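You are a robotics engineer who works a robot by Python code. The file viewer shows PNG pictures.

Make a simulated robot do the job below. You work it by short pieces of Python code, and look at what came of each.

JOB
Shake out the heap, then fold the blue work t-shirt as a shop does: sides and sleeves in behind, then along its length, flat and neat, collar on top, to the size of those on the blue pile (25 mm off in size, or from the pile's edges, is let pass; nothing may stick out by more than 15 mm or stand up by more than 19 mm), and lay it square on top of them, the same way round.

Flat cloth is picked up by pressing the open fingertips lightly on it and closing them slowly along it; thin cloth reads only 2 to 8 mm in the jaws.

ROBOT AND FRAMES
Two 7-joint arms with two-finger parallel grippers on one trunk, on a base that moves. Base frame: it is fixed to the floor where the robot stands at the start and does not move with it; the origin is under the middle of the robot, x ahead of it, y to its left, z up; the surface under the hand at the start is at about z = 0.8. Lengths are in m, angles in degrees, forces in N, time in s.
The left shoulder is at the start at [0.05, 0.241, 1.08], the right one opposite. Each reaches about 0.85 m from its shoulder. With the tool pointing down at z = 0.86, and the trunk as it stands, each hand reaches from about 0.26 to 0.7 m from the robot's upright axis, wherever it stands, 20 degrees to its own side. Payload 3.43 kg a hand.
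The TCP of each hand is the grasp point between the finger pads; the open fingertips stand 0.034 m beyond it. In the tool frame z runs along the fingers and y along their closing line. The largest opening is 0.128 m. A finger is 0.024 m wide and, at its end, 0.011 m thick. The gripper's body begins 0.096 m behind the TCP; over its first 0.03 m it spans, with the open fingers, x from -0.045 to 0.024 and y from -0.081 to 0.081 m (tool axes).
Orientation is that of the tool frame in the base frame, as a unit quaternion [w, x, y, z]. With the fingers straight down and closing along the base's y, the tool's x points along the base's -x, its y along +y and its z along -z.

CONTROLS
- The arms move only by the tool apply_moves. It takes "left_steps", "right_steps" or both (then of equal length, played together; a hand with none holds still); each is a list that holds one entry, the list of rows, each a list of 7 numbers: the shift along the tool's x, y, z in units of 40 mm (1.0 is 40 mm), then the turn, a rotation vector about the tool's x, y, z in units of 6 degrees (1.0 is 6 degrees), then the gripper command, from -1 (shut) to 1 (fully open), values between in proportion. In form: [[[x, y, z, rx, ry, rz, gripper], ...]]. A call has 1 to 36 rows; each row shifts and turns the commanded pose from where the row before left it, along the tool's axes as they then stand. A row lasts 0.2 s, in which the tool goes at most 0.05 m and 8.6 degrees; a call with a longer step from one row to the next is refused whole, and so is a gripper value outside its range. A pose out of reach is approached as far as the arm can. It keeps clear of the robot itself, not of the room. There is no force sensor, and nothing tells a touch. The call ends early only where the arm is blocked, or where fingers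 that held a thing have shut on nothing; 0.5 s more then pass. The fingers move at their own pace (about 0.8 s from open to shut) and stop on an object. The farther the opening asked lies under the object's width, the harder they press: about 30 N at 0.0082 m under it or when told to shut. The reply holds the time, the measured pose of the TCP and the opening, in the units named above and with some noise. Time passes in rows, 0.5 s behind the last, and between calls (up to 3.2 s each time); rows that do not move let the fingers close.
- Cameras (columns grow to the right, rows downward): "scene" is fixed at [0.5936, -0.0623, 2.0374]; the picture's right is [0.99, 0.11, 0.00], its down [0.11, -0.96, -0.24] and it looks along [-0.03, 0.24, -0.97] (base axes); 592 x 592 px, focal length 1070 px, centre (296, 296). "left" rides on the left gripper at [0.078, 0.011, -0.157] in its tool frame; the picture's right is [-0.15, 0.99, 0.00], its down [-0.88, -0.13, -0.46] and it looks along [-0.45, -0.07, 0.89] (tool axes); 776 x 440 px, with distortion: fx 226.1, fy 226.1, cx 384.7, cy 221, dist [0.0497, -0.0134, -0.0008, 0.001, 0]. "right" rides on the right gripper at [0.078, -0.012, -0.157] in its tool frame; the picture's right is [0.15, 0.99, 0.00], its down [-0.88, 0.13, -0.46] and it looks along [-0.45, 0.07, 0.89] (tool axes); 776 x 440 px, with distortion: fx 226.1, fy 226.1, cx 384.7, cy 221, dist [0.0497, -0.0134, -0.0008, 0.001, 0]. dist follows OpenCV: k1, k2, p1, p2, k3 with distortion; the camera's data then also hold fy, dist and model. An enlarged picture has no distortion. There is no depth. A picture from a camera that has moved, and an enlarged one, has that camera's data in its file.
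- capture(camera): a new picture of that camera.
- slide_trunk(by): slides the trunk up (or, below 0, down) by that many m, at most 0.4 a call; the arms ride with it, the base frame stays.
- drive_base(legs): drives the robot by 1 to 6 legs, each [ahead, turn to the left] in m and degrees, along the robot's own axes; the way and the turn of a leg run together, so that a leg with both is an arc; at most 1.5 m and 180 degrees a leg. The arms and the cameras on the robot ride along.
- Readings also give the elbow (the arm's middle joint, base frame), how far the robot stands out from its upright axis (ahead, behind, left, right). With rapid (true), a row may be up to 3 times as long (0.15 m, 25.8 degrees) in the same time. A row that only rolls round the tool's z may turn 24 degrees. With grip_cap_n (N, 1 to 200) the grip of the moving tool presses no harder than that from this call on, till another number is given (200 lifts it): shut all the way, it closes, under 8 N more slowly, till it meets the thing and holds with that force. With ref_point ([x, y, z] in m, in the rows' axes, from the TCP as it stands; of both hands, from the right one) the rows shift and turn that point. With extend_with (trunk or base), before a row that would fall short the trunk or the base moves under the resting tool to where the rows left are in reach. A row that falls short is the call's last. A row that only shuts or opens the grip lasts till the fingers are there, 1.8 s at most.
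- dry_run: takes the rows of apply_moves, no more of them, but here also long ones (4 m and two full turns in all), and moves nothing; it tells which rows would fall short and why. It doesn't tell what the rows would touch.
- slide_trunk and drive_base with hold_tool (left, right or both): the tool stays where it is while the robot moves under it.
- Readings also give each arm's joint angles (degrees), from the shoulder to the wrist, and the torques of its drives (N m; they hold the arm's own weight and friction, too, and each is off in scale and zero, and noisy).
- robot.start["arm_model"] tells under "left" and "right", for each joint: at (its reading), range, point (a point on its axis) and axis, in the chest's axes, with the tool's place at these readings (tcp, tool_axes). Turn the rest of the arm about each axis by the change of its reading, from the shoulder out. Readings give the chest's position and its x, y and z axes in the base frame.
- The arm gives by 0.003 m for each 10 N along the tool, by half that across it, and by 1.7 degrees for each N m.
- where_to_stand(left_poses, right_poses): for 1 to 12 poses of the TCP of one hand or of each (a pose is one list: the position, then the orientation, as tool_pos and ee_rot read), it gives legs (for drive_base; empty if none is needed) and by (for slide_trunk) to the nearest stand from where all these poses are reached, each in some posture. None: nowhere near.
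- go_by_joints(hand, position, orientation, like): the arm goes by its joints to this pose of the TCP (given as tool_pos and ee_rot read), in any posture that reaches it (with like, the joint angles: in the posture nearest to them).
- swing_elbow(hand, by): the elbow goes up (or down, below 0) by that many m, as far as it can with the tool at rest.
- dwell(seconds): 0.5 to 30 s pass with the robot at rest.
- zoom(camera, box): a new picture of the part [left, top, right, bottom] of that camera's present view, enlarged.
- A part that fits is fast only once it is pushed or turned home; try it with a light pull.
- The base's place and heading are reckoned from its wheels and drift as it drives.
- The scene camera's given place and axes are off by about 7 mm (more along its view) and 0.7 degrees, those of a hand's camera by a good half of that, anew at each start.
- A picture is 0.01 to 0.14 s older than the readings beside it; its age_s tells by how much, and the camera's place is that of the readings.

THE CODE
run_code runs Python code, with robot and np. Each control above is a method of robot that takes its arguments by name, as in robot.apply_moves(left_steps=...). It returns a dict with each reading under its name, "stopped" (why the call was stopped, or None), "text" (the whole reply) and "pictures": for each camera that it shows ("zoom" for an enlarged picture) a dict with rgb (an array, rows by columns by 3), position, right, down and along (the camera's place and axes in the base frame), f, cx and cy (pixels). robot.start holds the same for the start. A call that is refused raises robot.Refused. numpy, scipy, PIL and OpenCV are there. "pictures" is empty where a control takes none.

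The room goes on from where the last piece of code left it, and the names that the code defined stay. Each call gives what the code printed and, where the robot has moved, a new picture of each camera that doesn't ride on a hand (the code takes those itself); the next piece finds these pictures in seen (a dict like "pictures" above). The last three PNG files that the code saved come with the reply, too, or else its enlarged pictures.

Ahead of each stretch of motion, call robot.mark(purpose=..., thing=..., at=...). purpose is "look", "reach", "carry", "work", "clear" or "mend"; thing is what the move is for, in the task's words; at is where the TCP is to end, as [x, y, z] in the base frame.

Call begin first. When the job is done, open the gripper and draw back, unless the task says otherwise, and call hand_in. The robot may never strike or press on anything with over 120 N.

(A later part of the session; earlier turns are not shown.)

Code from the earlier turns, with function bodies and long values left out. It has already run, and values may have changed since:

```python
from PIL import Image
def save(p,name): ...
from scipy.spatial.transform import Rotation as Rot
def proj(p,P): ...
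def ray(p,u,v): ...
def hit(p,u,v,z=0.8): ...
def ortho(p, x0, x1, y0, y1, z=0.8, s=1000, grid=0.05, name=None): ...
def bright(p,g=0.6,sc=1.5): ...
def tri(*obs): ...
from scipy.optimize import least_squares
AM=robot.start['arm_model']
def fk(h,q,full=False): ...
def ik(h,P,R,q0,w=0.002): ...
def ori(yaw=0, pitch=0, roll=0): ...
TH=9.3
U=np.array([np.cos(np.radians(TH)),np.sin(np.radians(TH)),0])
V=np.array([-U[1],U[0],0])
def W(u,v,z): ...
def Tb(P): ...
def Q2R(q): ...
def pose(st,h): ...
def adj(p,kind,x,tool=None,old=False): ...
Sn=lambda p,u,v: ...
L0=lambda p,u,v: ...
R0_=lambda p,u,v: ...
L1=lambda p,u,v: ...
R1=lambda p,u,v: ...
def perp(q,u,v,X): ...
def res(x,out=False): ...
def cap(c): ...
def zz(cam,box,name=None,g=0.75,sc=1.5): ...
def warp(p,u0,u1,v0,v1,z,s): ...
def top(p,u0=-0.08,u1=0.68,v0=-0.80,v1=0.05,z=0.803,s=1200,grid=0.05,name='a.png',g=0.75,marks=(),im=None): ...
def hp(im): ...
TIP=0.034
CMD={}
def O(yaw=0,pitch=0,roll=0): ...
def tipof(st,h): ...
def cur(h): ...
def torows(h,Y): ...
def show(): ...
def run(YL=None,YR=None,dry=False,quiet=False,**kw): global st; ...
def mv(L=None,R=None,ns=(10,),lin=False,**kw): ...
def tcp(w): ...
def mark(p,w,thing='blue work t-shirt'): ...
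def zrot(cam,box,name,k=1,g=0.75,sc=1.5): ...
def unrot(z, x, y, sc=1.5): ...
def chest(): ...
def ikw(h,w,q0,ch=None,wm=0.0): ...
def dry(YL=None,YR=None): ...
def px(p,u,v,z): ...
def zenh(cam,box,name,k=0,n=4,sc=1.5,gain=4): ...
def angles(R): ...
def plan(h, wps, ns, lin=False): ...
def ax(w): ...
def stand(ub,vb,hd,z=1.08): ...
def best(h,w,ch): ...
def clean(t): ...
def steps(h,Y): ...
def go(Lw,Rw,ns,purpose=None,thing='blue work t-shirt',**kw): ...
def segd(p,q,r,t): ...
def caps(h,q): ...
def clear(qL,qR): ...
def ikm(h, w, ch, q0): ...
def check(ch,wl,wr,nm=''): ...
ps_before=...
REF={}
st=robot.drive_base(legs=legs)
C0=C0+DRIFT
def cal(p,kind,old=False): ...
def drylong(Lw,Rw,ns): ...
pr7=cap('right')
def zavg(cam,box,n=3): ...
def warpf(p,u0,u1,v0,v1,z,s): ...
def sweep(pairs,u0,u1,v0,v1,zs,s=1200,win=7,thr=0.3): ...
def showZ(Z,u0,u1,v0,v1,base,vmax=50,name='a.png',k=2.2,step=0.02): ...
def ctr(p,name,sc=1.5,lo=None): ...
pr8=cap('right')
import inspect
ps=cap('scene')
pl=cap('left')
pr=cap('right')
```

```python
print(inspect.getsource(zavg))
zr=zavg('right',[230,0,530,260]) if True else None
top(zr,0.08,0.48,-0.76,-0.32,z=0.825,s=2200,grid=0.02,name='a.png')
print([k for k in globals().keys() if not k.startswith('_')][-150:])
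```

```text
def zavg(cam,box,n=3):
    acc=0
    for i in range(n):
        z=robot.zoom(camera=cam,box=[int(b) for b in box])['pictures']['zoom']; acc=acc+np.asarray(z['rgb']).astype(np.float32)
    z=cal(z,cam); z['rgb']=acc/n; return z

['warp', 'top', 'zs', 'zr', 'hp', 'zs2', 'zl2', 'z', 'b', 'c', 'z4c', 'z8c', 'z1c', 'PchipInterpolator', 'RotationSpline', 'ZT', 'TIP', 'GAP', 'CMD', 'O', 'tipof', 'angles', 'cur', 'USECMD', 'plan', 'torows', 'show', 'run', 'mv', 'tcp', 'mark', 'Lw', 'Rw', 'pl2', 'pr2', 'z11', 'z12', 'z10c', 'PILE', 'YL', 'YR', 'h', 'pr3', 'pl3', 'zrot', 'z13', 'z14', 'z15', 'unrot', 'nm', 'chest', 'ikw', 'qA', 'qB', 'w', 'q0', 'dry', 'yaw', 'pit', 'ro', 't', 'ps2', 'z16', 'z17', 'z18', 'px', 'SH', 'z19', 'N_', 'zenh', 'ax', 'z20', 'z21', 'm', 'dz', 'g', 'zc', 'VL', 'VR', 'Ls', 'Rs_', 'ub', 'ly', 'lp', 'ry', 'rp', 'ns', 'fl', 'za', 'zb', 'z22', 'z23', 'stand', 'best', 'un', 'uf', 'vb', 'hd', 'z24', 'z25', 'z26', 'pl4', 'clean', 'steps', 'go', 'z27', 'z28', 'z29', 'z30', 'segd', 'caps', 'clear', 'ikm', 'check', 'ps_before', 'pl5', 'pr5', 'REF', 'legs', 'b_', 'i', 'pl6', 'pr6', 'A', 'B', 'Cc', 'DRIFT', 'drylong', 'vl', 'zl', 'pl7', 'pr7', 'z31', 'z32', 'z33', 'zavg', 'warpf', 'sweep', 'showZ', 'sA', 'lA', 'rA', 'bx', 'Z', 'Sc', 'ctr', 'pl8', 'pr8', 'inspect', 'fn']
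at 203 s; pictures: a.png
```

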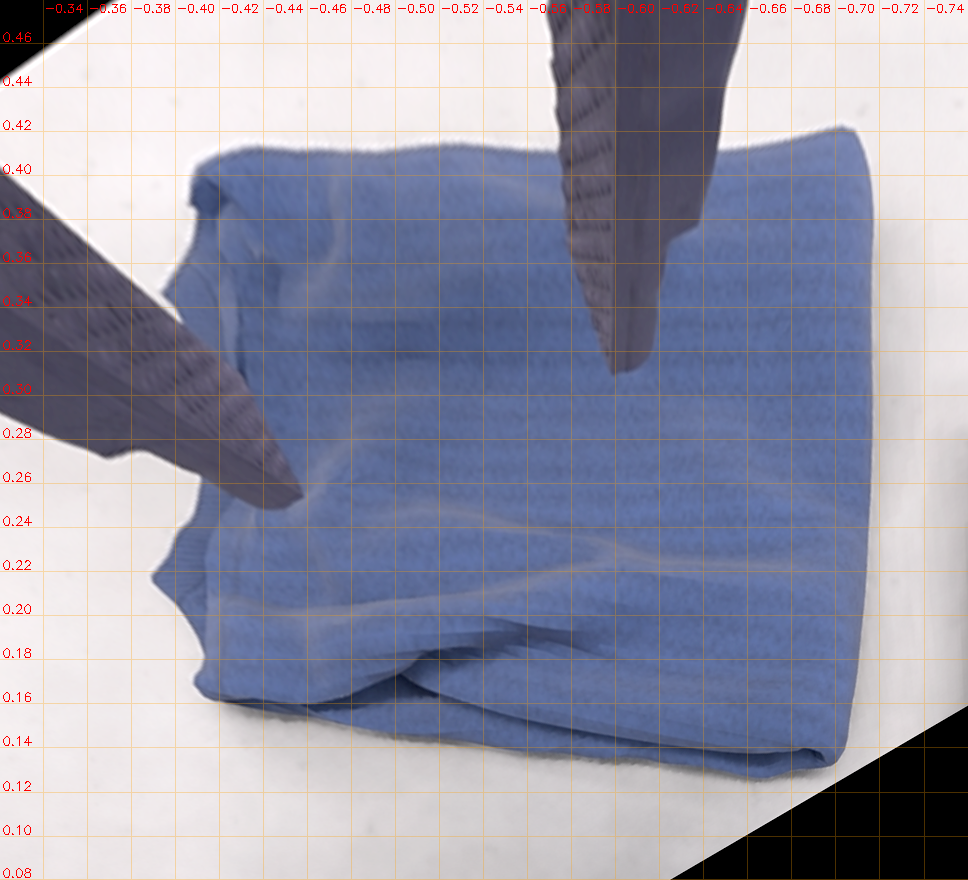

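```python
sA=zavg('scene',[280,330,592,592]); 
print(Tb(sA['position']),Tb(pl['position']),Tb(pr['position']))
lA=zavg('left',[120,0,560,200]); rA=zr
bx=(0.11,0.44,-0.74,-0.35)
Z,Sc=sweep([(sA,rA),(sA,lA),(lA,rA)],*bx,np.arange(0.797,0.862,0.0015),thr=0.42)
showZ(Z,*bx,0.797,vmax=55,name='a.png')
top(sA,0.08,0.48,-0.76,-0.32,z=0.825,s=2200,grid=0.02,name='b.png');
```

```text
[ 0.19833211 -0.67719245  2.03353364] [ 0.23178468 -0.48866079  1.09593812] [ 0.04614803 -0.64379276  1.11080498]
at 203 s; pictures: a.png, b.png
```

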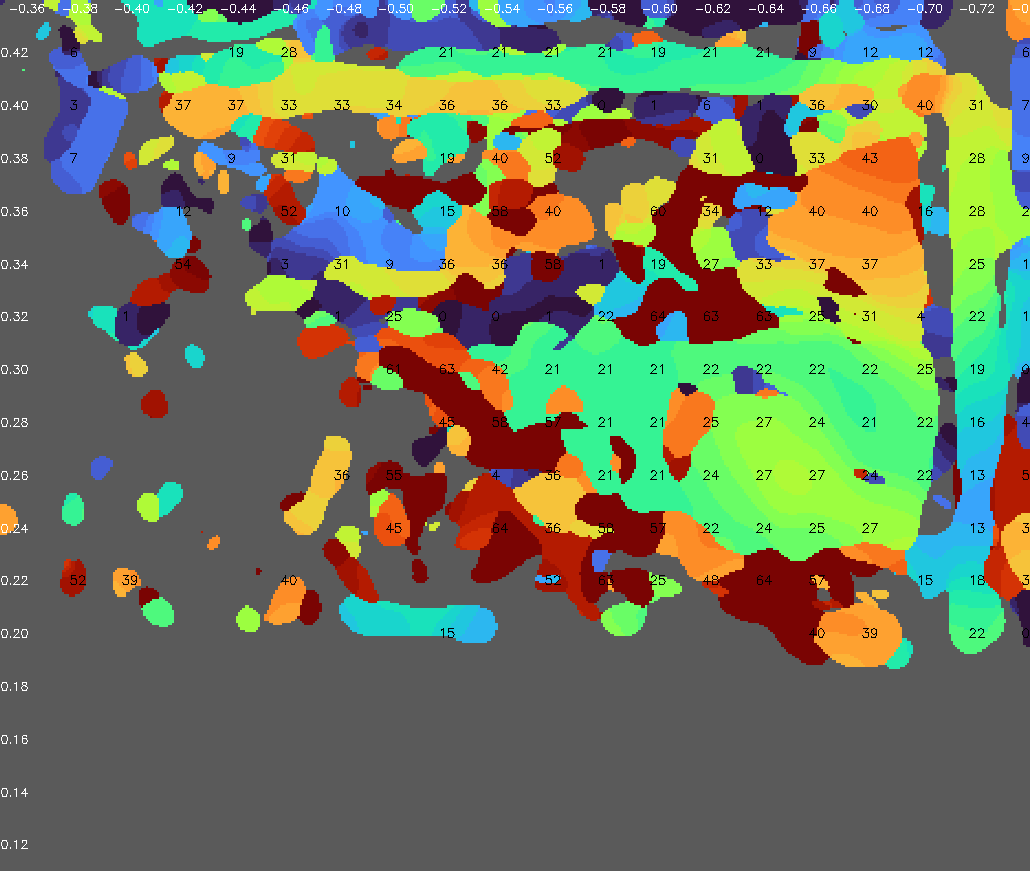

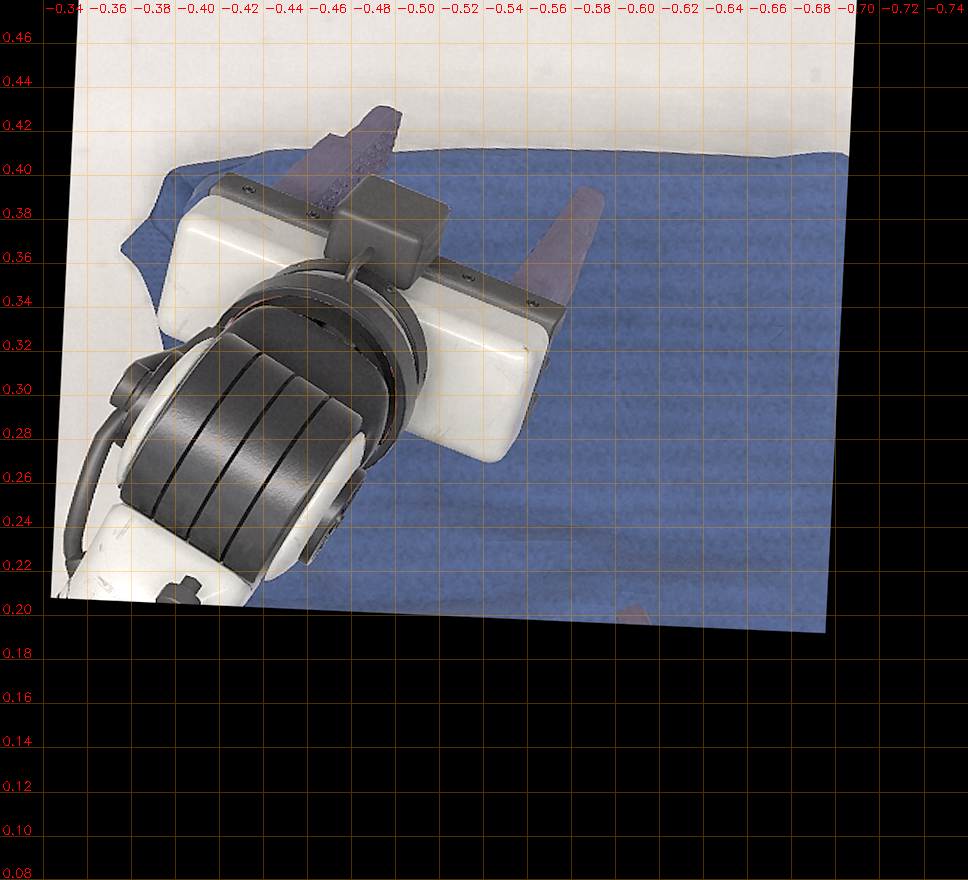

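```python
top(ps_before,0.05,0.5,-0.78,0.05,z=0.805,s=1300,grid=0.05,name='a.png')
save(pr8,'b.png'); save(pr7,'c.png')
print(type(REF))
```

```text
<class 'dict'>
at 203 s; pictures: a.png, b.png, c.png
```

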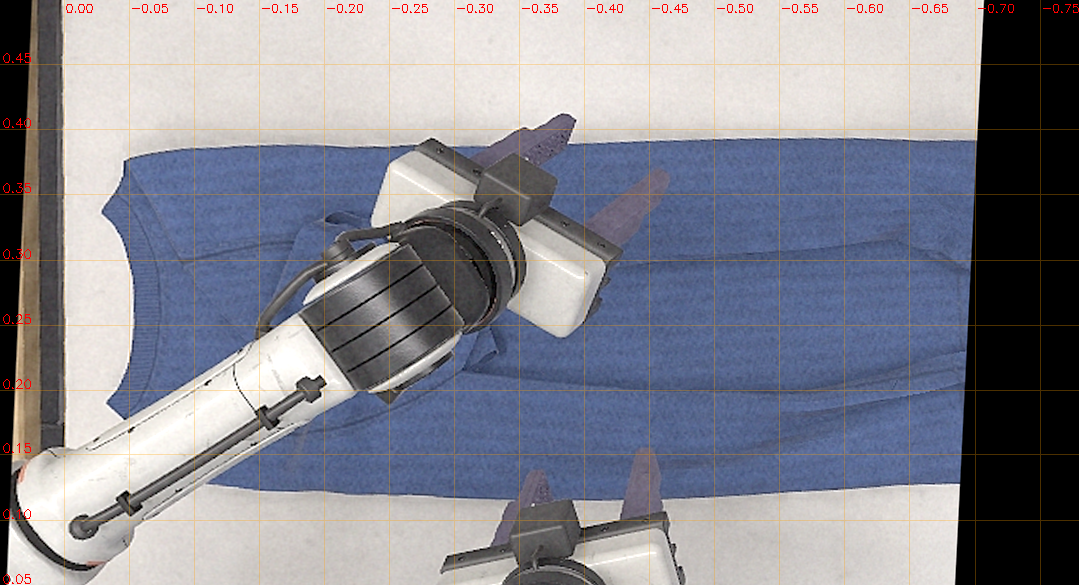

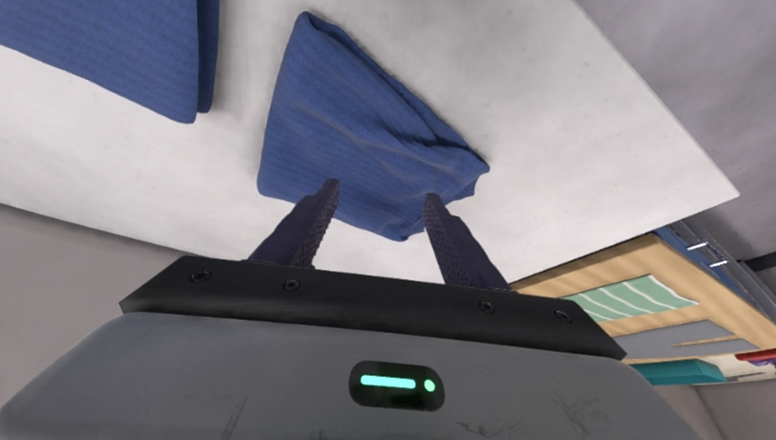

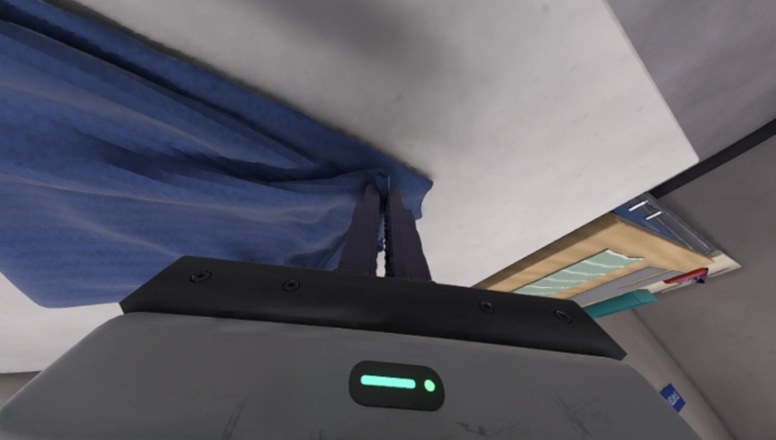

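```python
print(AM['right']['range'])
def PZ(w):
    R=O(*w[3:6]); q=Rot.from_matrix(R).as_quat(); return [*tcp(w),float(q[3]),float(q[0]),float(q[1]),float(q[2])]
def wts(L,R):
    r=robot.where_to_stand(left_poses=[PZ(w) for w in L],right_poses=[PZ(w) for w in R]); return r['text'] if r else None
for vb,hds in ((-0.7565,(10,18,26,34)),(-0.66,(6,14,22)),(-0.56,(0,8,16))):
  for hd in hds:
    for zc in (1.08,1.18):
      ch=stand(-0.272,vb,hd,zc)
      for ry,rp in ((30,25),(45,35)):
        check(ch,(0.375,-0.43,0.805,-30,25,-18),(0.19,-0.43,0.805,ry,rp,-18),'%.2f h%d z%.2f y%d p%d'%(vb,hd,zc,ry,rp))
```

```text
[[-66.0, 170.0], [-23.0, 147.0], [-147.0, 147.0], [2.0, 144.0], [-164.0, 164.0], [-115.0, 115.0], [-172.0, 172.0]]
  -0.76 h10 z1.08 y30 p25 L [ 86  13 -93   8 124 -80 -45] e2 m6  R [  83  -23  -90   63 -128   87 -119] e48 m0  clear -0.006
  -0.76 h10 z1.08 y45 p35 L [ 86  13 -93   8 124 -80 -45] e2 m6  R [  78  -23  -90   66 -141   81 -129] e7 m0  clear -0.003
  -0.76 h10 z1.18 y30 p25 L [ 76  13 -79   8 112 -72 -49] e12 m6  R [  66  -23  -90   58 -144   82 -121] e52 m0  clear 0.015
  -0.76 h10 z1.18 y45 p35 L [ 76  13 -79   8 112 -72 -49] e12 m6  R [  61  -23  -90   59 -157   75 -131] e10 m0  clear 0.030
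  -0.76 h18 z1.08 y30 p25 L [ 86   4 -85   8 114 -78 -44] e23 m6  R [  83  -23  -90   55 -127   91 -118] e19 m0  clear -0.037
  -0.76 h18 z1.08 y45 p35 L [ 86   4 -85   8 114 -78 -44] e23 m6  R [  81  -15  -93   72 -137   84 -122] e0 m8  clear -0.009
  -0.76 h18 z1.18 y30 p25 L [ 76   4 -72   8 102 -69 -48] e32 m6  R [  68  -23  -90   51 -141   85 -119] e24 m0  clear -0.011
  -0.76 h18 z1.18 y45 p35 L [ 76   4 -72   8 102 -69 -48] e32 m6  R [  73  -17 -103   64 -142   74 -117] e0 m6  clear 0.023
  -0.76 h26 z1.08 y30 p25 L [ 86  -4 -87   8 116 -74 -43] e44 m6  R [  88  -19  -96   55 -118   92 -113] e0 m4  clear -0.064
  -0.76 h26 z1.08 y45 p35 L [ 86  -4 -87   8 116 -74 -43] e44 m6  R [  83   -5  -94   81 -135   88 -115] e0 m18  clear 0.000
  -0.76 h26 z1.18 y30 p25 L [ 77  -5 -84   8 112 -66 -47] e54 m6  R [  72  -21  -94   47 -134   86 -115] e0 m2  clear -0.037
  -0.76 h26 z1.18 y45 p35 L [ 77  -5 -84   8 112 -66 -47] e54 m6  R [  75   -8 -104   74 -141   78 -110] e0 m15  clear 0.024
  -0.76 h34 z1.08 y30 p25 L [ 85 -13 -81   8 109 -71 -43] e66 m6  R [  92   -7 -101   67 -112   92 -104] e0 m16  clear -0.064
  -0.76 h34 z1.08 y45 p35 L [ 85 -13 -81   8 109 -71 -43] e66 m6  R [  89    4 -100   90 -130   88 -106] e0 m27  clear -0.002
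  -0.76 h34 z1.18 y30 p25 L [ 77 -12 -91   8 116 -63 -47] e77 m6  R [  76   -9  -98   60 -128   89 -106] e0 m14  clear -0.042
  -0.76 h34 z1.18 y45 p35 L [ 77 -12 -91   8 116 -63 -47] e77 m6  R [  80    1 -109   83 -137   79 -101] e0 m24  clear 0.019
  -0.66 h6 z1.08 y30 p25 L [  90   28 -100   48  122  -64  -20] e0 m42  R [  82  -23  -90   66 -128   94 -120] e3 m0  clear 0.063
  -0.66 h6 z1.08 y45 p35 L [  90   28 -100   48  122  -64  -20] e0 m42  R [  80  -11  -93   87 -139   85 -124] e0 m12  clear 0.109
  -0.66 h6 z1.18 y30 p25 L [ 78  23 -97  39 121 -59 -28] e0 m37  R [  65  -23  -90   61 -146   89 -123] e5 m0  clear 0.066
  -0.66 h6 z1.18 y45 p35 L [ 78  23 -97  39 121 -59 -28] e0 m37  R [  74  -13 -106   80 -144   74 -117] e0 m10  clear 0.111
  -0.66 h14 z1.08 y30 p25 L [ 88   7 -99  22 126 -72 -31] e0 m20  R [  89  -14  -97   74 -118   92 -110] e0 m9  clear 0.004
  -0.66 h14 z1.08 y45 p35 L [ 88   7 -99  22 126 -72 -31] e0 m20  R [  83   -2  -95   95 -136   87 -116] e0 m21  clear 0.068
  -0.66 h14 z1.18 y30 p25 L [ 76   0 -73   8 101 -68 -41] e7 m6  R [  70  -15  -94   68 -139   91 -114] e0 m8  clear -0.005
  -0.66 h14 z1.18 y45 p35 L [ 76   0 -73   8 101 -68 -41] e7 m6  R [  77   -5 -108   88 -143   76 -109] e0 m18  clear 0.056
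  -0.66 h22 z1.08 y30 p25 L [ 86  -8 -90   8 118 -74 -36] e19 m6  R [  93   -5 -101   83 -113   92 -102] e0 m18  clear -0.026
  -0.66 h22 z1.08 y45 p35 L [ 86  -8 -90   8 118 -74 -36] e19 m6  R [  86    6  -97  102 -135   89 -110] e0 m26  clear 0.035
  -0.66 h22 z1.18 y30 p25 L [ 77  -8 -90   8 116 -65 -41] e29 m6  R [  75   -5  -99   77 -132   91 -105] e0 m18  clear -0.008
  -0.66 h22 z1.18 y45 p35 L [ 77  -8 -90   8 116 -65 -41] e29 m6  R [  82    2 -112   95 -140   78 -101] e0 m24  clear 0.059
  -0.56 h0 z1.08 y30 p25 L [ 90  33 -98  64 112 -57  -1] e0 m49  R [  88  -12  -96   87 -121   91 -114] e0 m11  clear 0.102
  -0.56 h0 z1.08 y45 p35 L [ 90  33 -98  64 112 -57  -1] e0 m49  R [  82    1  -95  104 -138   83 -123] e0 m24  clear 0.116
  -0.56 h0 z1.18 y30 p25 L [ 79  29 -97  57 111 -50  -8] e0 m50  R [  69  -11  -96   81 -140   90 -118] e0 m12  clear 0.104
  -0.56 h0 z1.18 y45 p35 L [ 79  29 -97  57 111 -50  -8] e0 m50  R [  76   -1 -108   97 -147   73 -116] e0 m17  clear 0.116
  -0.56 h8 z1.08 y30 p25 L [ 89  17 -98  49 117 -60  -9] e0 m40  R [  92   -3  -99   94 -117   91 -107] e0 m20  clear 0.087
  -0.56 h8 z1.08 y45 p35 L [ 89  17 -98  49 117 -60  -9] e0 m40  R [  83    9  -96  111 -138   87 -118] e0 m26  clear 0.116
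  -0.56 h8 z1.18 y30 p25 L [  79   12 -100   40  118  -54  -17] e0 m35  R [  74   -3 -100   89 -136   90 -109] e0 m20  clear 0.090
  -0.56 h8 z1.18 y45 p35 L [  79   12 -100   40  118  -54  -17] e0 m35  R [  79    6 -111  104 -147   76 -109] e0 m17  clear 0.116
  -0.56 h16 z1.08 y30 p25 L [ 87  -4 -98  23 122 -67 -22] e0 m19  R [  96    5 -103  102 -114   90  -99] e0 m25  clear 0.052
  -0.56 h16 z1.08 y45 p35 L [ 87  -4 -98  23 122 -67 -22] e0 m19  R [  85   17  -98  118 -137   89 -111] e0 m26  clear 0.098
  -0.56 h16 z1.18 y30 p25 L [ 76 -11 -94   8 118 -63 -33] e6 m6  R [  78    5 -103   96 -132   90 -101] e0 m25  clear 0.031
  -0.56 h16 z1.18 y45 p35 L [ 76 -11 -94   8 118 -63 -33] e6 m6  R [  87   11 -119  110 -144   75  -96] e0 m20  clear 0.092
at 203 s; pictures: none, as the robot has not moved
```

```python
print({k:v for k,v in st.items() if k not in('text','pictures')})
for vb in (-0.63,-0.60):
  for hd in (5,8):
    ch=stand(-0.262,vb,hd)
    for ry,rp in ((30,22),(38,28)):
        check(ch,(0.375,-0.43,0.805,-28,22,-18),(0.19,-0.43,0.805,ry,rp,-18),'%.2f h%d y%d p%d'%(vb,hd,ry,rp))
  for hd in (-36,-44):
    ch=stand(-0.262,vb,hd)
    check(ch,(0.265,-0.79,1.16,-28,40,0),(0.08,-0.79,1.16,15,40,0),'top %.2f h%d'%(vb,hd))
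    check(ch,(0.265,-1.05,0.875,-28,30,15),(0.08,-1.05,0.875,15,25,15),'rel %.2f h%d'%(vb,hd))
    check(ch,(0.275,-1.13,0.86,-28,30,-10),(0.07,-1.13,0.86,15,25,0),'brush %.2f h%d'%(vb,hd))
```

```text
{'stopped': None, 't': 203.4, 'left_tool_pos': [0.7433, 0.0879, 0.9999], 'left_ee_rot': [0.257, 0.107, 0.96, -0.028], 'left_finger_gap': 0.0751, 'left_joint angles': [107.3, 22.3, -96.7, 66.4, 98.2, -67.0, 12.6], 'left_joint torques': [22.09, -1.11, 6.88, -1.75, 0.0, 0.57, 0.02], 'left_elbow': [0.3491, 0.219, 1.166], 'right_tool_pos': [0.5546, 0.0242, 1.0013], 'right_ee_rot': [0.202, -0.262, 0.942, 0.056], 'right_finger_gap': 0.0751, 'right_joint angles': [117.3, 1.6, -94.2, 89.2, -86.2, 81.2, -103.2], 'right_joint torques': [13.29, 2.09, 6.33, -3.16, -0.44, 0.06, -0.13], 'right_elbow': [0.535, -0.32, 1.221], "left joints allow a turn about the tool's z of": [180.0, -160.0], "right joints allow a turn about the tool's z of": [280.0, -60.0], 'trunk travel left (down, up)': [-0.251, 0.15], 'robot x, y, heading': [0.1493, -0.2152, 19.5], 'stands out': [0.71, 0.28, 0.41, 0.3], 'chest position': [0.1504, -0.2126, 1.0804], 'chest axes': [[0.9423, 0.3347, 0.0001], [-0.3347, 0.9423, -0.0001], [-0.0001, 0.0001, 1.0]]}
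  -0.63 h5 y30 p22 L [  91   29 -100   54  118  -64  -11] e0 m46  R [  88  -21  -96   71 -117   92 -116] e0 m2  clear 0.072
  -0.63 h5 y38 p28 L [  91   29 -100   54  118  -64  -11] e0 m46  R [  84  -14  -94   84 -128   91 -119] e0 m9  clear 0.095
  -0.63 h8 y30 p22 L [  90   22 -100   48  120  -65  -14] e0 m44  R [  90  -17  -97   74 -115   92 -113] e0 m6  clear 0.064
  -0.63 h8 y38 p28 L [  90   22 -100   48  120  -65  -14] e0 m44  R [  86  -11  -95   87 -127   91 -116] e0 m12  clear 0.088
  top -0.63 h-36 L [ 128   37  -82  100   87 -102   69] e0 m13  R [ 132   24  -77  106  -70   74 -138] e0 m34  clear 0.067
  rel -0.63 h-36 L [ 92 -23 -90  24  59 -85  52] e3 m0  R [  71   44  -57   99  -90   86 -172] e21 m0  clear 0.005
  brush -0.63 h-36 L [ 91 -23 -90  14  75 -62  51] e7 m0  R [ 105   53 -105  105  -90   59 -172] e28 m0  clear 0.080
  top -0.63 h-44 L [ 140   46  -94  106   93 -100   72] e0 m15  R [ 134   18  -80  101  -65   68 -145] e0 m27  clear 0.067
  rel -0.63 h-44 L [ 95  -6 -97  46  66 -89  64] e0 m17  R [  77   34  -65   93  -90   83 -172] e29 m0  clear 0.003
  brush -0.63 h-44 L [ 94  -3 -97  39  76 -65  66] e0 m20  R [ 103   41 -104   99  -90   58 -172] e33 m0  clear 0.079
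  -0.60 h5 y30 p22 L [ 90  26 -98  56 115 -63  -7] e0 m49  R [  90  -15  -97   80 -116   92 -113] e0 m8  clear 0.079
  -0.60 h5 y38 p28 L [ 90  26 -98  56 115 -63  -7] e0 m49  R [  86   -9  -95   91 -127   91 -116] e0 m14  clear 0.104
  -0.60 h8 y30 p22 L [ 89  20 -97  50 116 -65  -9] e0 m43  R [  91  -12  -98   83 -114   92 -110] e0 m11  clear 0.072
  -0.60 h8 y38 p28 L [ 89  20 -97  50 116 -65  -9] e0 m43  R [  87   -6  -96   94 -126   91 -113] e0 m17  clear 0.096
  top -0.60 h-36 L [130  32 -87  95  88 -98  69] e0 m17  R [ 135   29  -83  106  -65   71 -144] e0 m28  clear 0.067
  rel -0.60 h-36 L [ 92 -23 -90  25  59 -83  53] e21 m0  R [  73   46  -58   98  -90   86 -172] e32 m0  clear 0.011
  brush -0.60 h-36 L [ 90 -23 -90  15  73 -60  53] e27 m0  R [ 109   53 -111  104  -90   56 -172] e36 m0  clear 0.072
  top -0.60 h-44 L [140  41 -97 102  93 -97  72] e0 m18  R [ 131   21  -79  101  -66   70 -149] e0 m23  clear 0.067
  rel -0.60 h-44 L [ 94 -18 -96  24  64 -86  54] e0 m5  R [  79   35  -67   92  -90   82 -172] e39 m0  clear 0.001
  brush -0.60 h-44 L [ 91 -20 -93   8  78 -63  50] e3 m3  R [ 105   41 -109   98  -90   54 -172] e41 m0  clear 0.076
at 203 s; pictures: none, as the robot has not moved
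```

```python
for vb in (-0.61,-0.57):
  ch=stand(-0.258,vb,7)
  for ly,lp,ry,rp in ((-10,18,24,22),(-5,18,30,25),(-15,20,15,20)):
        check(ch,(0.385,-0.43,0.805,ly,lp,-18),(0.18,-0.43,0.805,ry,rp,-18),'%.2f L%d/%d R%d/%d'%(vb,ly,lp,ry,rp))
  for hd in (-46,-54):
    ch=stand(-0.258,vb,hd)
    for ly,lp,lr,ry,rp,rr in ((-15,20,0,-15,25,0),(-25,25,0,-20,25,15),(-10,15,-10,-15,25,10)):
        check(ch,(0.275,-1.04,0.875,ly,lp,lr),(0.07,-1.04,0.875,ry,rp,rr),'rel %.2f h%d L%d/%d/%d R%d/%d/%d'%(vb,hd,ly,lp,lr,ry,rp,rr))
for vb,hd in ((-0.80,-25),(-0.80,-32),(-0.9,-15)):
    ch=stand(-0.262,vb,hd)
    for ly,lp,lr,ry,rp,rr in ((0,15,0,-15,25,0),(-10,20,25,-15,25,25),(0,10,30,-15,30,30)):
        check(ch,(0.275,-1.04,0.875,ly,lp,lr),(0.07,-1.04,0.875,ry,rp,rr),'rel %.2f h%d L%d/%d/%d R%d/%d/%d'%(vb,hd,ly,lp,lr,ry,rp,rr))
```

```text
-0.61 L-10/18 R24/22 L [ 90  24 -96  57 106 -63  15] e0 m47  R [  92  -18  -99   77 -111   93 -105] e0 m5  clear 0.063
  -0.61 L-5/18 R30/25 L [ 91  25 -98  60 104 -60  23] e0 m48  R [  91  -14  -98   84 -117   92 -107] e0 m9  clear 0.074
  -0.61 L-15/20 R15/20 L [ 89  24 -96  57 107 -62   9] e0 m47  R [  93  -22 -100   68 -106   95 -101] e0 m1  clear 0.041
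  rel -0.61 h-46 L-15/20/0 R-15/25/0 L [ 98  -2 -98  39  82 -84  71] e0 m21  R [ 104   33 -100  103  -96   66 -138] e0 m34  clear 0.055
  rel -0.61 h-46 L-25/25/0 R-20/25/15 L [  99    6 -100   55   79  -79   71] e0 m29  R [ 102   39 -100  101  -84   57 -141] e0 m31  clear 0.067
  rel -0.61 h-46 L-10/15/-10 R-15/25/10 L [ 100    7 -100   49   90  -77   79] e0 m30  R [ 103   37 -100  100  -86   60 -145] e0 m27  clear 0.079
  rel -0.61 h-54 L-15/20/0 R-15/25/0 L [ 100   15 -100   57   82  -86   81] e0 m29  R [ 104   21 -100   95  -92   63 -143] e0 m29  clear 0.055
  rel -0.61 h-54 L-25/25/0 R-20/25/15 L [ 100   20 -100   69   77  -82   79] e0 m33  R [ 101   27 -100   92  -80   56 -147] e0 m25  clear 0.067
  rel -0.61 h-54 L-10/15/-10 R-15/25/10 L [ 101   23 -100   64   87  -78   88] e0 m37  R [ 100   25  -97   91  -84   61 -151] e0 m21  clear 0.079
  -0.57 L-10/18 R24/22 L [ 90  19 -98  57 106 -61  20] e0 m42  R [  95  -11 -101   88 -110   92 -101] e0 m12  clear 0.072
  -0.57 L-5/18 R30/25 L [ 91  20 -99  60 104 -59  28] e0 m43  R [  93   -7 -100   94 -116   92 -104] e0 m16  clear 0.079
  -0.57 L-15/20 R15/20 L [ 89  20 -96  57 105 -61  14] e0 m43  R [  96  -15 -102   80 -103   94  -97] e0 m8  clear 0.056
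  rel -0.57 h-46 L-15/20/0 R-15/25/0 L [  95  -18 -100    8   85  -81   57] e9 m5  R [ 103   35 -100   98  -94   65 -146] e0 m26  clear 0.053
  rel -0.57 h-46 L-25/25/0 R-20/25/15 L [ 96  -6 -97  32  78 -79  61] e0 m17  R [  99   40  -97   94  -82   59 -150] e0 m22  clear 0.067
  rel -0.57 h-46 L-10/15/-10 R-15/25/10 L [ 96  -8 -97  20  91 -78  66] e0 m15  R [  99   39  -96   94  -85   63 -153] e0 m19  clear 0.079
  rel -0.57 h-54 L-15/20/0 R-15/25/0 L [  98    4 -100   37   83  -85   72] e0 m27  R [ 103   23 -100   89  -90   63 -151] e0 m21  clear 0.055
  rel -0.57 h-54 L-25/25/0 R-20/25/15 L [  99   11 -100   53   78  -80   72] e0 m34  R [  95   28  -92   84  -82   62 -155] e0 m17  clear 0.067
  rel -0.57 h-54 L-10/15/-10 R-15/25/10 L [  99   13 -100   48   89  -78   81] e0 m36  R [  95   26  -91   84  -85   65 -159] e0 m13  clear 0.079
  rel -0.80 h-25 L0/15/0 R-15/25/0 L [102   1 -99  61  90 -87  85] e0 m24  R [ 110   33 -100  132 -102   79  -88] e0 m12  clear 0.052
  rel -0.80 h-25 L-10/20/25 R-15/25/25 L [  99  -22 -109   32   85 -100   61] e0 m1  R [ 104   56 -101  137 -103   54  -98] e0 m7  clear 0.055
  rel -0.80 h-25 L0/10/30 R-15/30/30 L [  93  -23  -90   22   70 -110   61] e38 m0  R [ 108   61 -110  141 -113   46  -91] e0 m3  clear 0.087
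  rel -0.80 h-32 L0/15/0 R-15/25/0 L [ 103   13 -100   72   89  -87   91] e0 m28  R [ 109   25  -99  127 -102   77  -93] e0 m17  clear 0.052
  rel -0.80 h-32 L-10/20/25 R-15/25/25 L [ 105   -9 -116   50   94  -98   71] e0 m14  R [ 104   47 -101  130 -100   52 -102] e0 m14  clear 0.055
  rel -0.80 h-32 L0/10/30 R-15/30/30 L [  93  -23  -91   10   69 -112   57] e17 m0  R [ 103   51 -105  135 -110   45  -95] e0 m9  clear 0.072
  rel -0.90 h-15 L0/15/0 R-15/25/0 L [ 104    6 -100   75   91  -84   83] e0 m29  R [ 114   20 -100  134  -98   83  -65] e0 m10  clear 0.052
  rel -0.90 h-15 L-10/20/25 R-15/25/25 L [ 105  -13 -109   59   88  -96   69] e0 m10  R [ 125   40 -118  144 -112   50  -61] e9 m0  clear 0.043
  rel -0.90 h-15 L0/10/30 R-15/30/30 L [  93  -23  -90   29   70 -112   59] e14 m0  R [ 133   35 -130  144 -125   40  -46] e28 m0  clear 0.049
at 203 s; pictures: none, as the robot has not moved
```

```python
def basepose():
    x,y,h=st['robot x, y, heading']; t=Tb(np.array([x,y,0])); return np.array([t[0],t[1],h-TH])
def simlegs(p,legs):
    p=np.array(p,float); out=[]
    for d,a in legs:
        for i in range(50):
            h=np.radians(p[2]+a/100); p+=np.array([d/50*np.cos(h),d/50*np.sin(h),a/50])
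        out.append(p.copy())
    return out
p0=basepose(); tgt=np.array([-0.260,-0.585,7])
mk=lambda x:[[x[0],0],[0.03,48],[x[1],0],[0.03,tgt[2]-p0[2]-48]]
s_=least_squares(lambda x:simlegs(p0,mk(x))[-1][:2]-tgt[:2],[-0.12,0.15]); legs=[[round(float(a),3),round(float(b),1)] for a,b in mk(s_.x)]
print(p0,legs,np.round(simlegs(p0,legs),3))
mark('reach',(0.385,-0.43,0.97,-22,30,0,0.075))
st=robot.drive_base(legs=legs)
for h in ('left','right'): CMD[h]=pose(st,h)
show(); print(basepose())
ps=cap('scene'); pl=cap('left'); pr=cap('right')
top(ps,-0.05,0.55,-0.75,0.05,z=0.80,s=1300,name='a.png'); save(pl,'b.png'); save(pr,'c.png')
```

```text
[-0.27611555 -0.75652972 10.2       ] [[-0.136, 0.0], [0.03, 48.0], [0.193, 0.0], [0.03, -51.2]] [[-0.41  -0.781 10.2  ]
 [-0.386 -0.764 58.2  ]
 [-0.284 -0.6   58.2  ]
 [-0.26  -0.585  7.   ]]
left tip [ 0.4009 -0.4166  0.9702] ang [-25.2  29.9   0.1] gap 0.0751 err [0. 0. 0.] q [107.1, 22.1, -96.4, 66.1, 98.1, -67.2, 12.5] tq [22.14, -0.21, 6.76, -1.41, -0.05, 0.75, -0.01]
right tip [ 0.2004 -0.4258  0.9702] ang [18.6 24.1 -0.1] gap 0.0751 err [0. 0. 0.] q [117.2, 1.4, -94.2, 88.9, -86.1, 81.4, -103.3] tq [13.47, 2.44, 6.06, -3.0, -0.46, 0.08, -0.12]
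t 210.4 chest [0.1367, -0.0322, 1.0804] stopped None
[-0.25986633 -0.5731452   6.9       ]
at 210 s; pictures: scene, a.png, b.png, c.png
```

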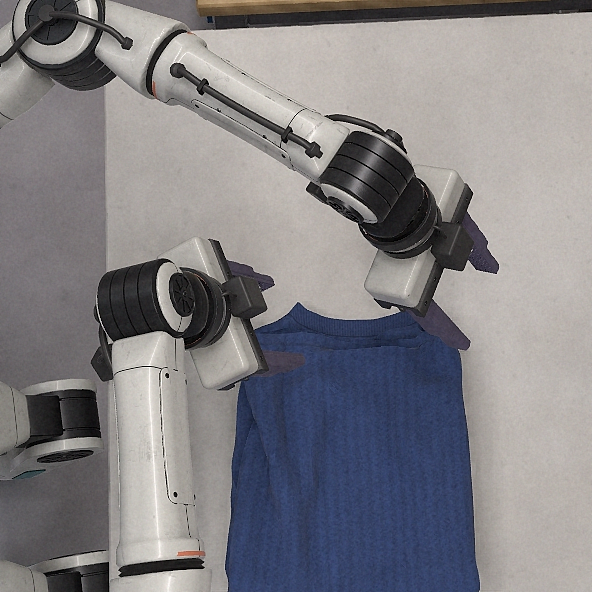

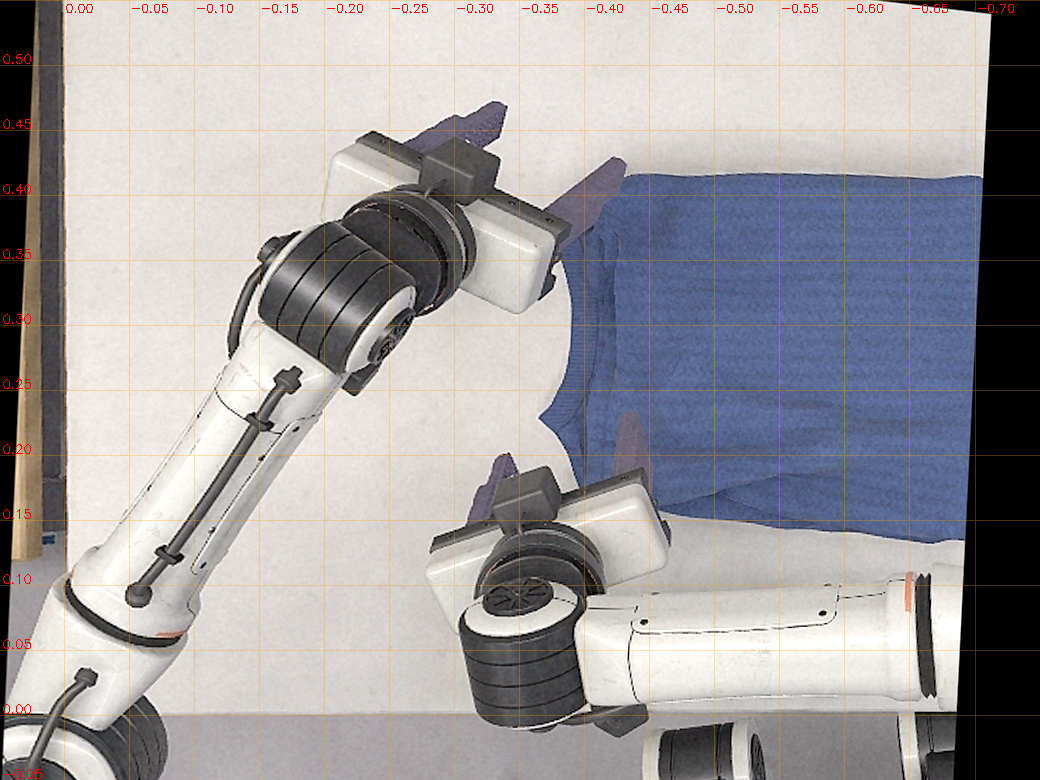

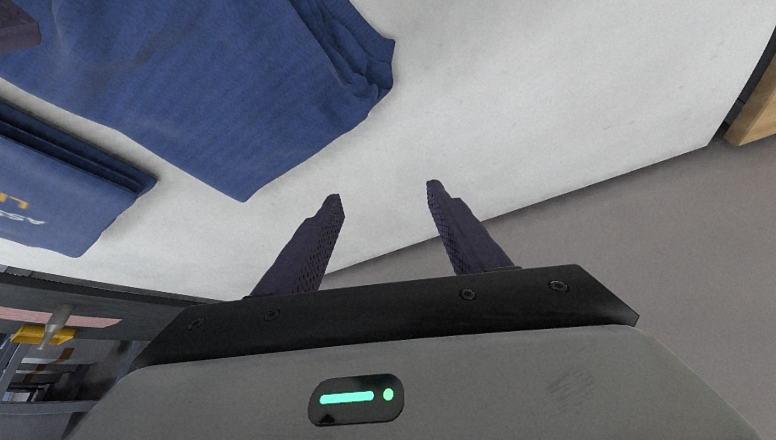

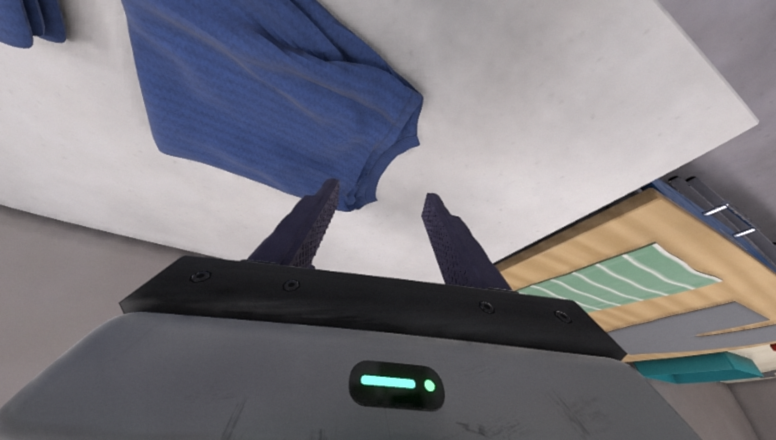

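```python
zr2=zz('right',[290,30,470,220],'a.png')
zl2=zz('left',[290,0,430,140],'b.png')
sA=zavg('scene',[215,280,495,560]); lA=zavg('left',[130,0,450,220]); rA=zavg('right',[140,0,450,220])
ims=[top(p,0.12,0.44,-0.56,-0.34,z=0.802,s=2200,grid=0.02,name=None) for p in (sA,lA,rA)]
Image.fromarray(np.hstack(ims)).save('c.png')
```

```text
at 210 s; pictures: a.png, b.png, c.png
```

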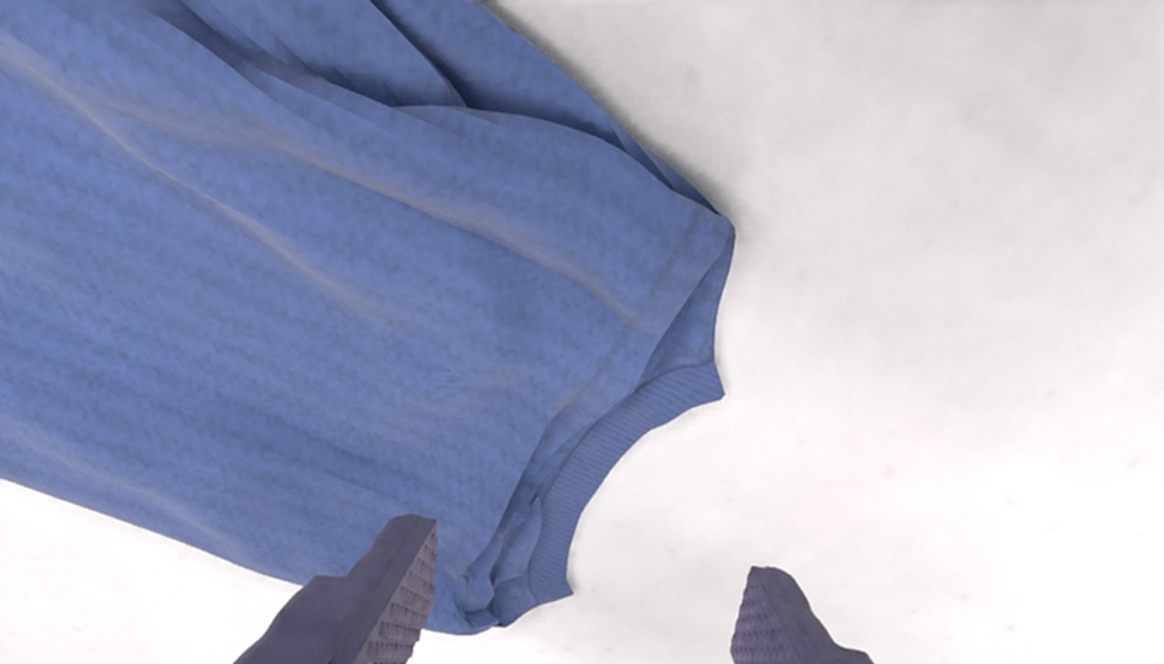

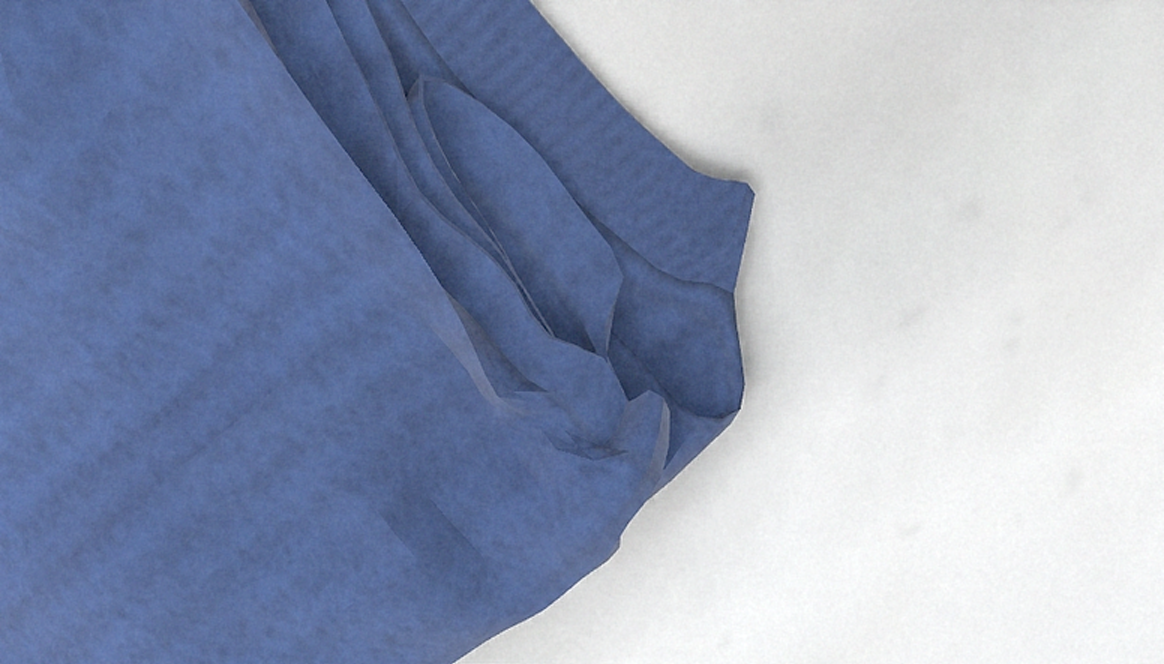

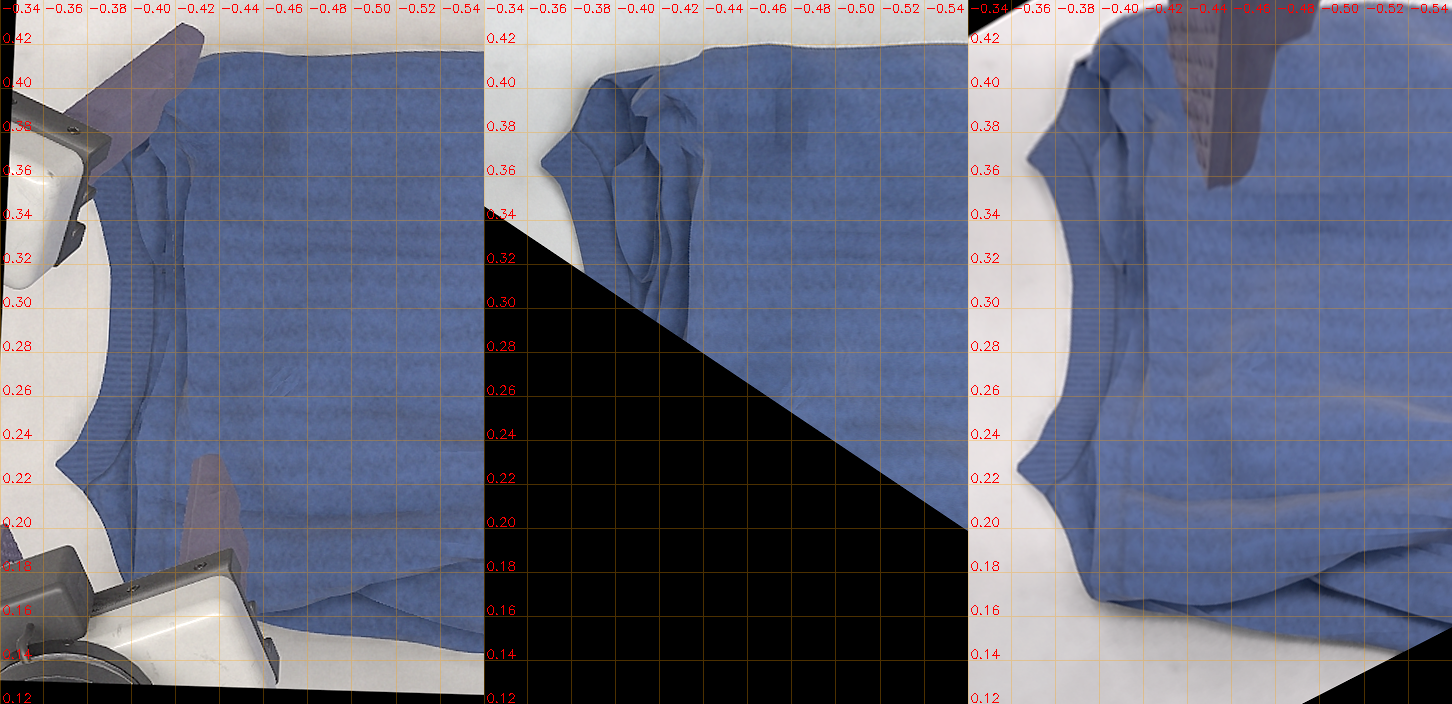

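```python
sA=zavg('scene',[205,295,502,592],4); rB=zavg('right',[250,10,450,200],4)
bx=(0.12,0.44,-0.70,-0.35)
Z,Sc=sweep([(sA,rA),(sA,lA),(lA,rA),(sA,rB),(zr,rB),(zr,sA)],*bx,np.arange(0.797,0.862,0.0015),thr=0.45)
showZ(Z,*bx,0.797,vmax=55,name='a.png')
zq=zz('right',[310,10,420,120],'b.png',g=0.9)
```

```text
at 210 s; pictures: a.png, b.png
```

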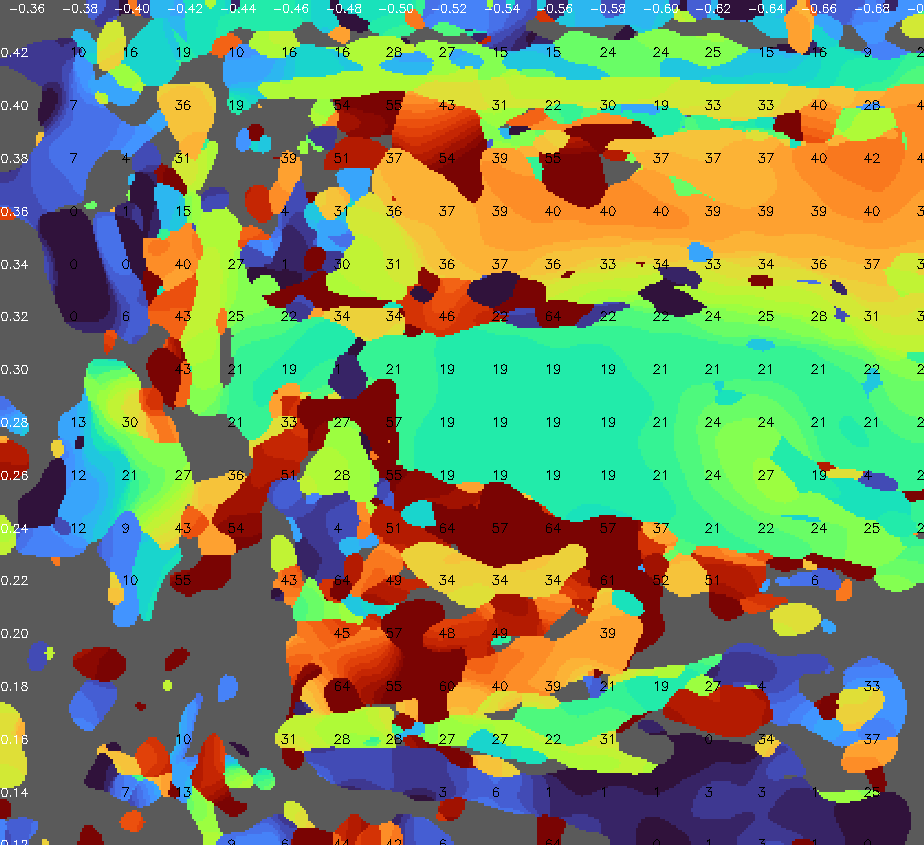

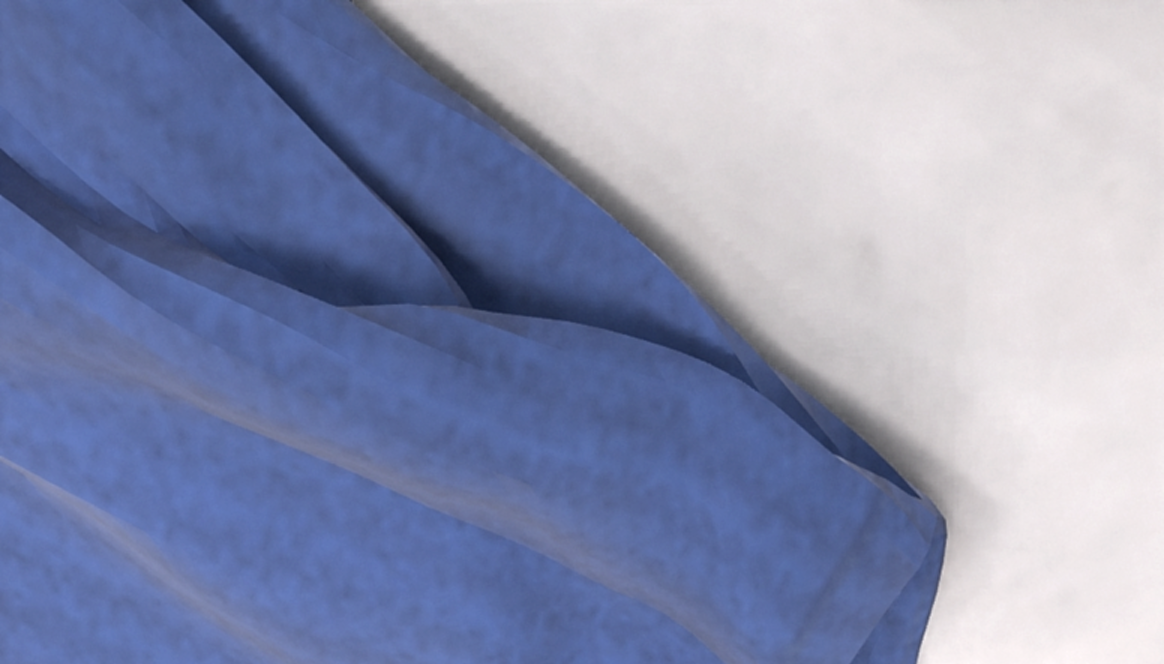

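```python
Lw=[(0.407,-0.555,0.875,-8,20,0,0.10),(0.407,-0.56,0.814,-6,20,0,0.10)]
Rw=[(0.186,-0.525,0.875,12,20,0,0.004),(0.186,-0.527,0.819,10,20,0,0.004)]
go(Lw,Rw,[7,5],'work')
pl=cap('left'); pr=cap('right'); save(pl,'b.png'); zz('right',[250,60,520,260],'a.png');
```

```text
[(np.float64(0.035), np.float64(4.1)), (np.float64(0.027), np.float64(1.5))] every row is in reach
left tip [ 0.4067 -0.5602  0.8147] ang [-6.2 20.1 -0.1] gap 0.1 err [-0.3 -0.2  0.7] q [92.8, -13.1, -103.1, 32.8, 91.9, -68.1, 34.5] tq [22.66, 0.15, 3.44, -1.14, -0.13, 0.28, 0.03]
right tip [ 0.1858 -0.5276  0.8193] ang [ 9.8 19.9  0.1] gap 0.0031 err [-0.1 -0.5  0.4] q [106.5, 14.5, -107.7, 110.3, -100.0, 72.9, -84.7] tq [12.4, 0.31, 6.05, -1.11, -0.26, 0.03, -0.2]
t 213.2 chest [0.1367, -0.0324, 1.0806] stopped None
at 213 s; pictures: scene, b.png, a.png
```

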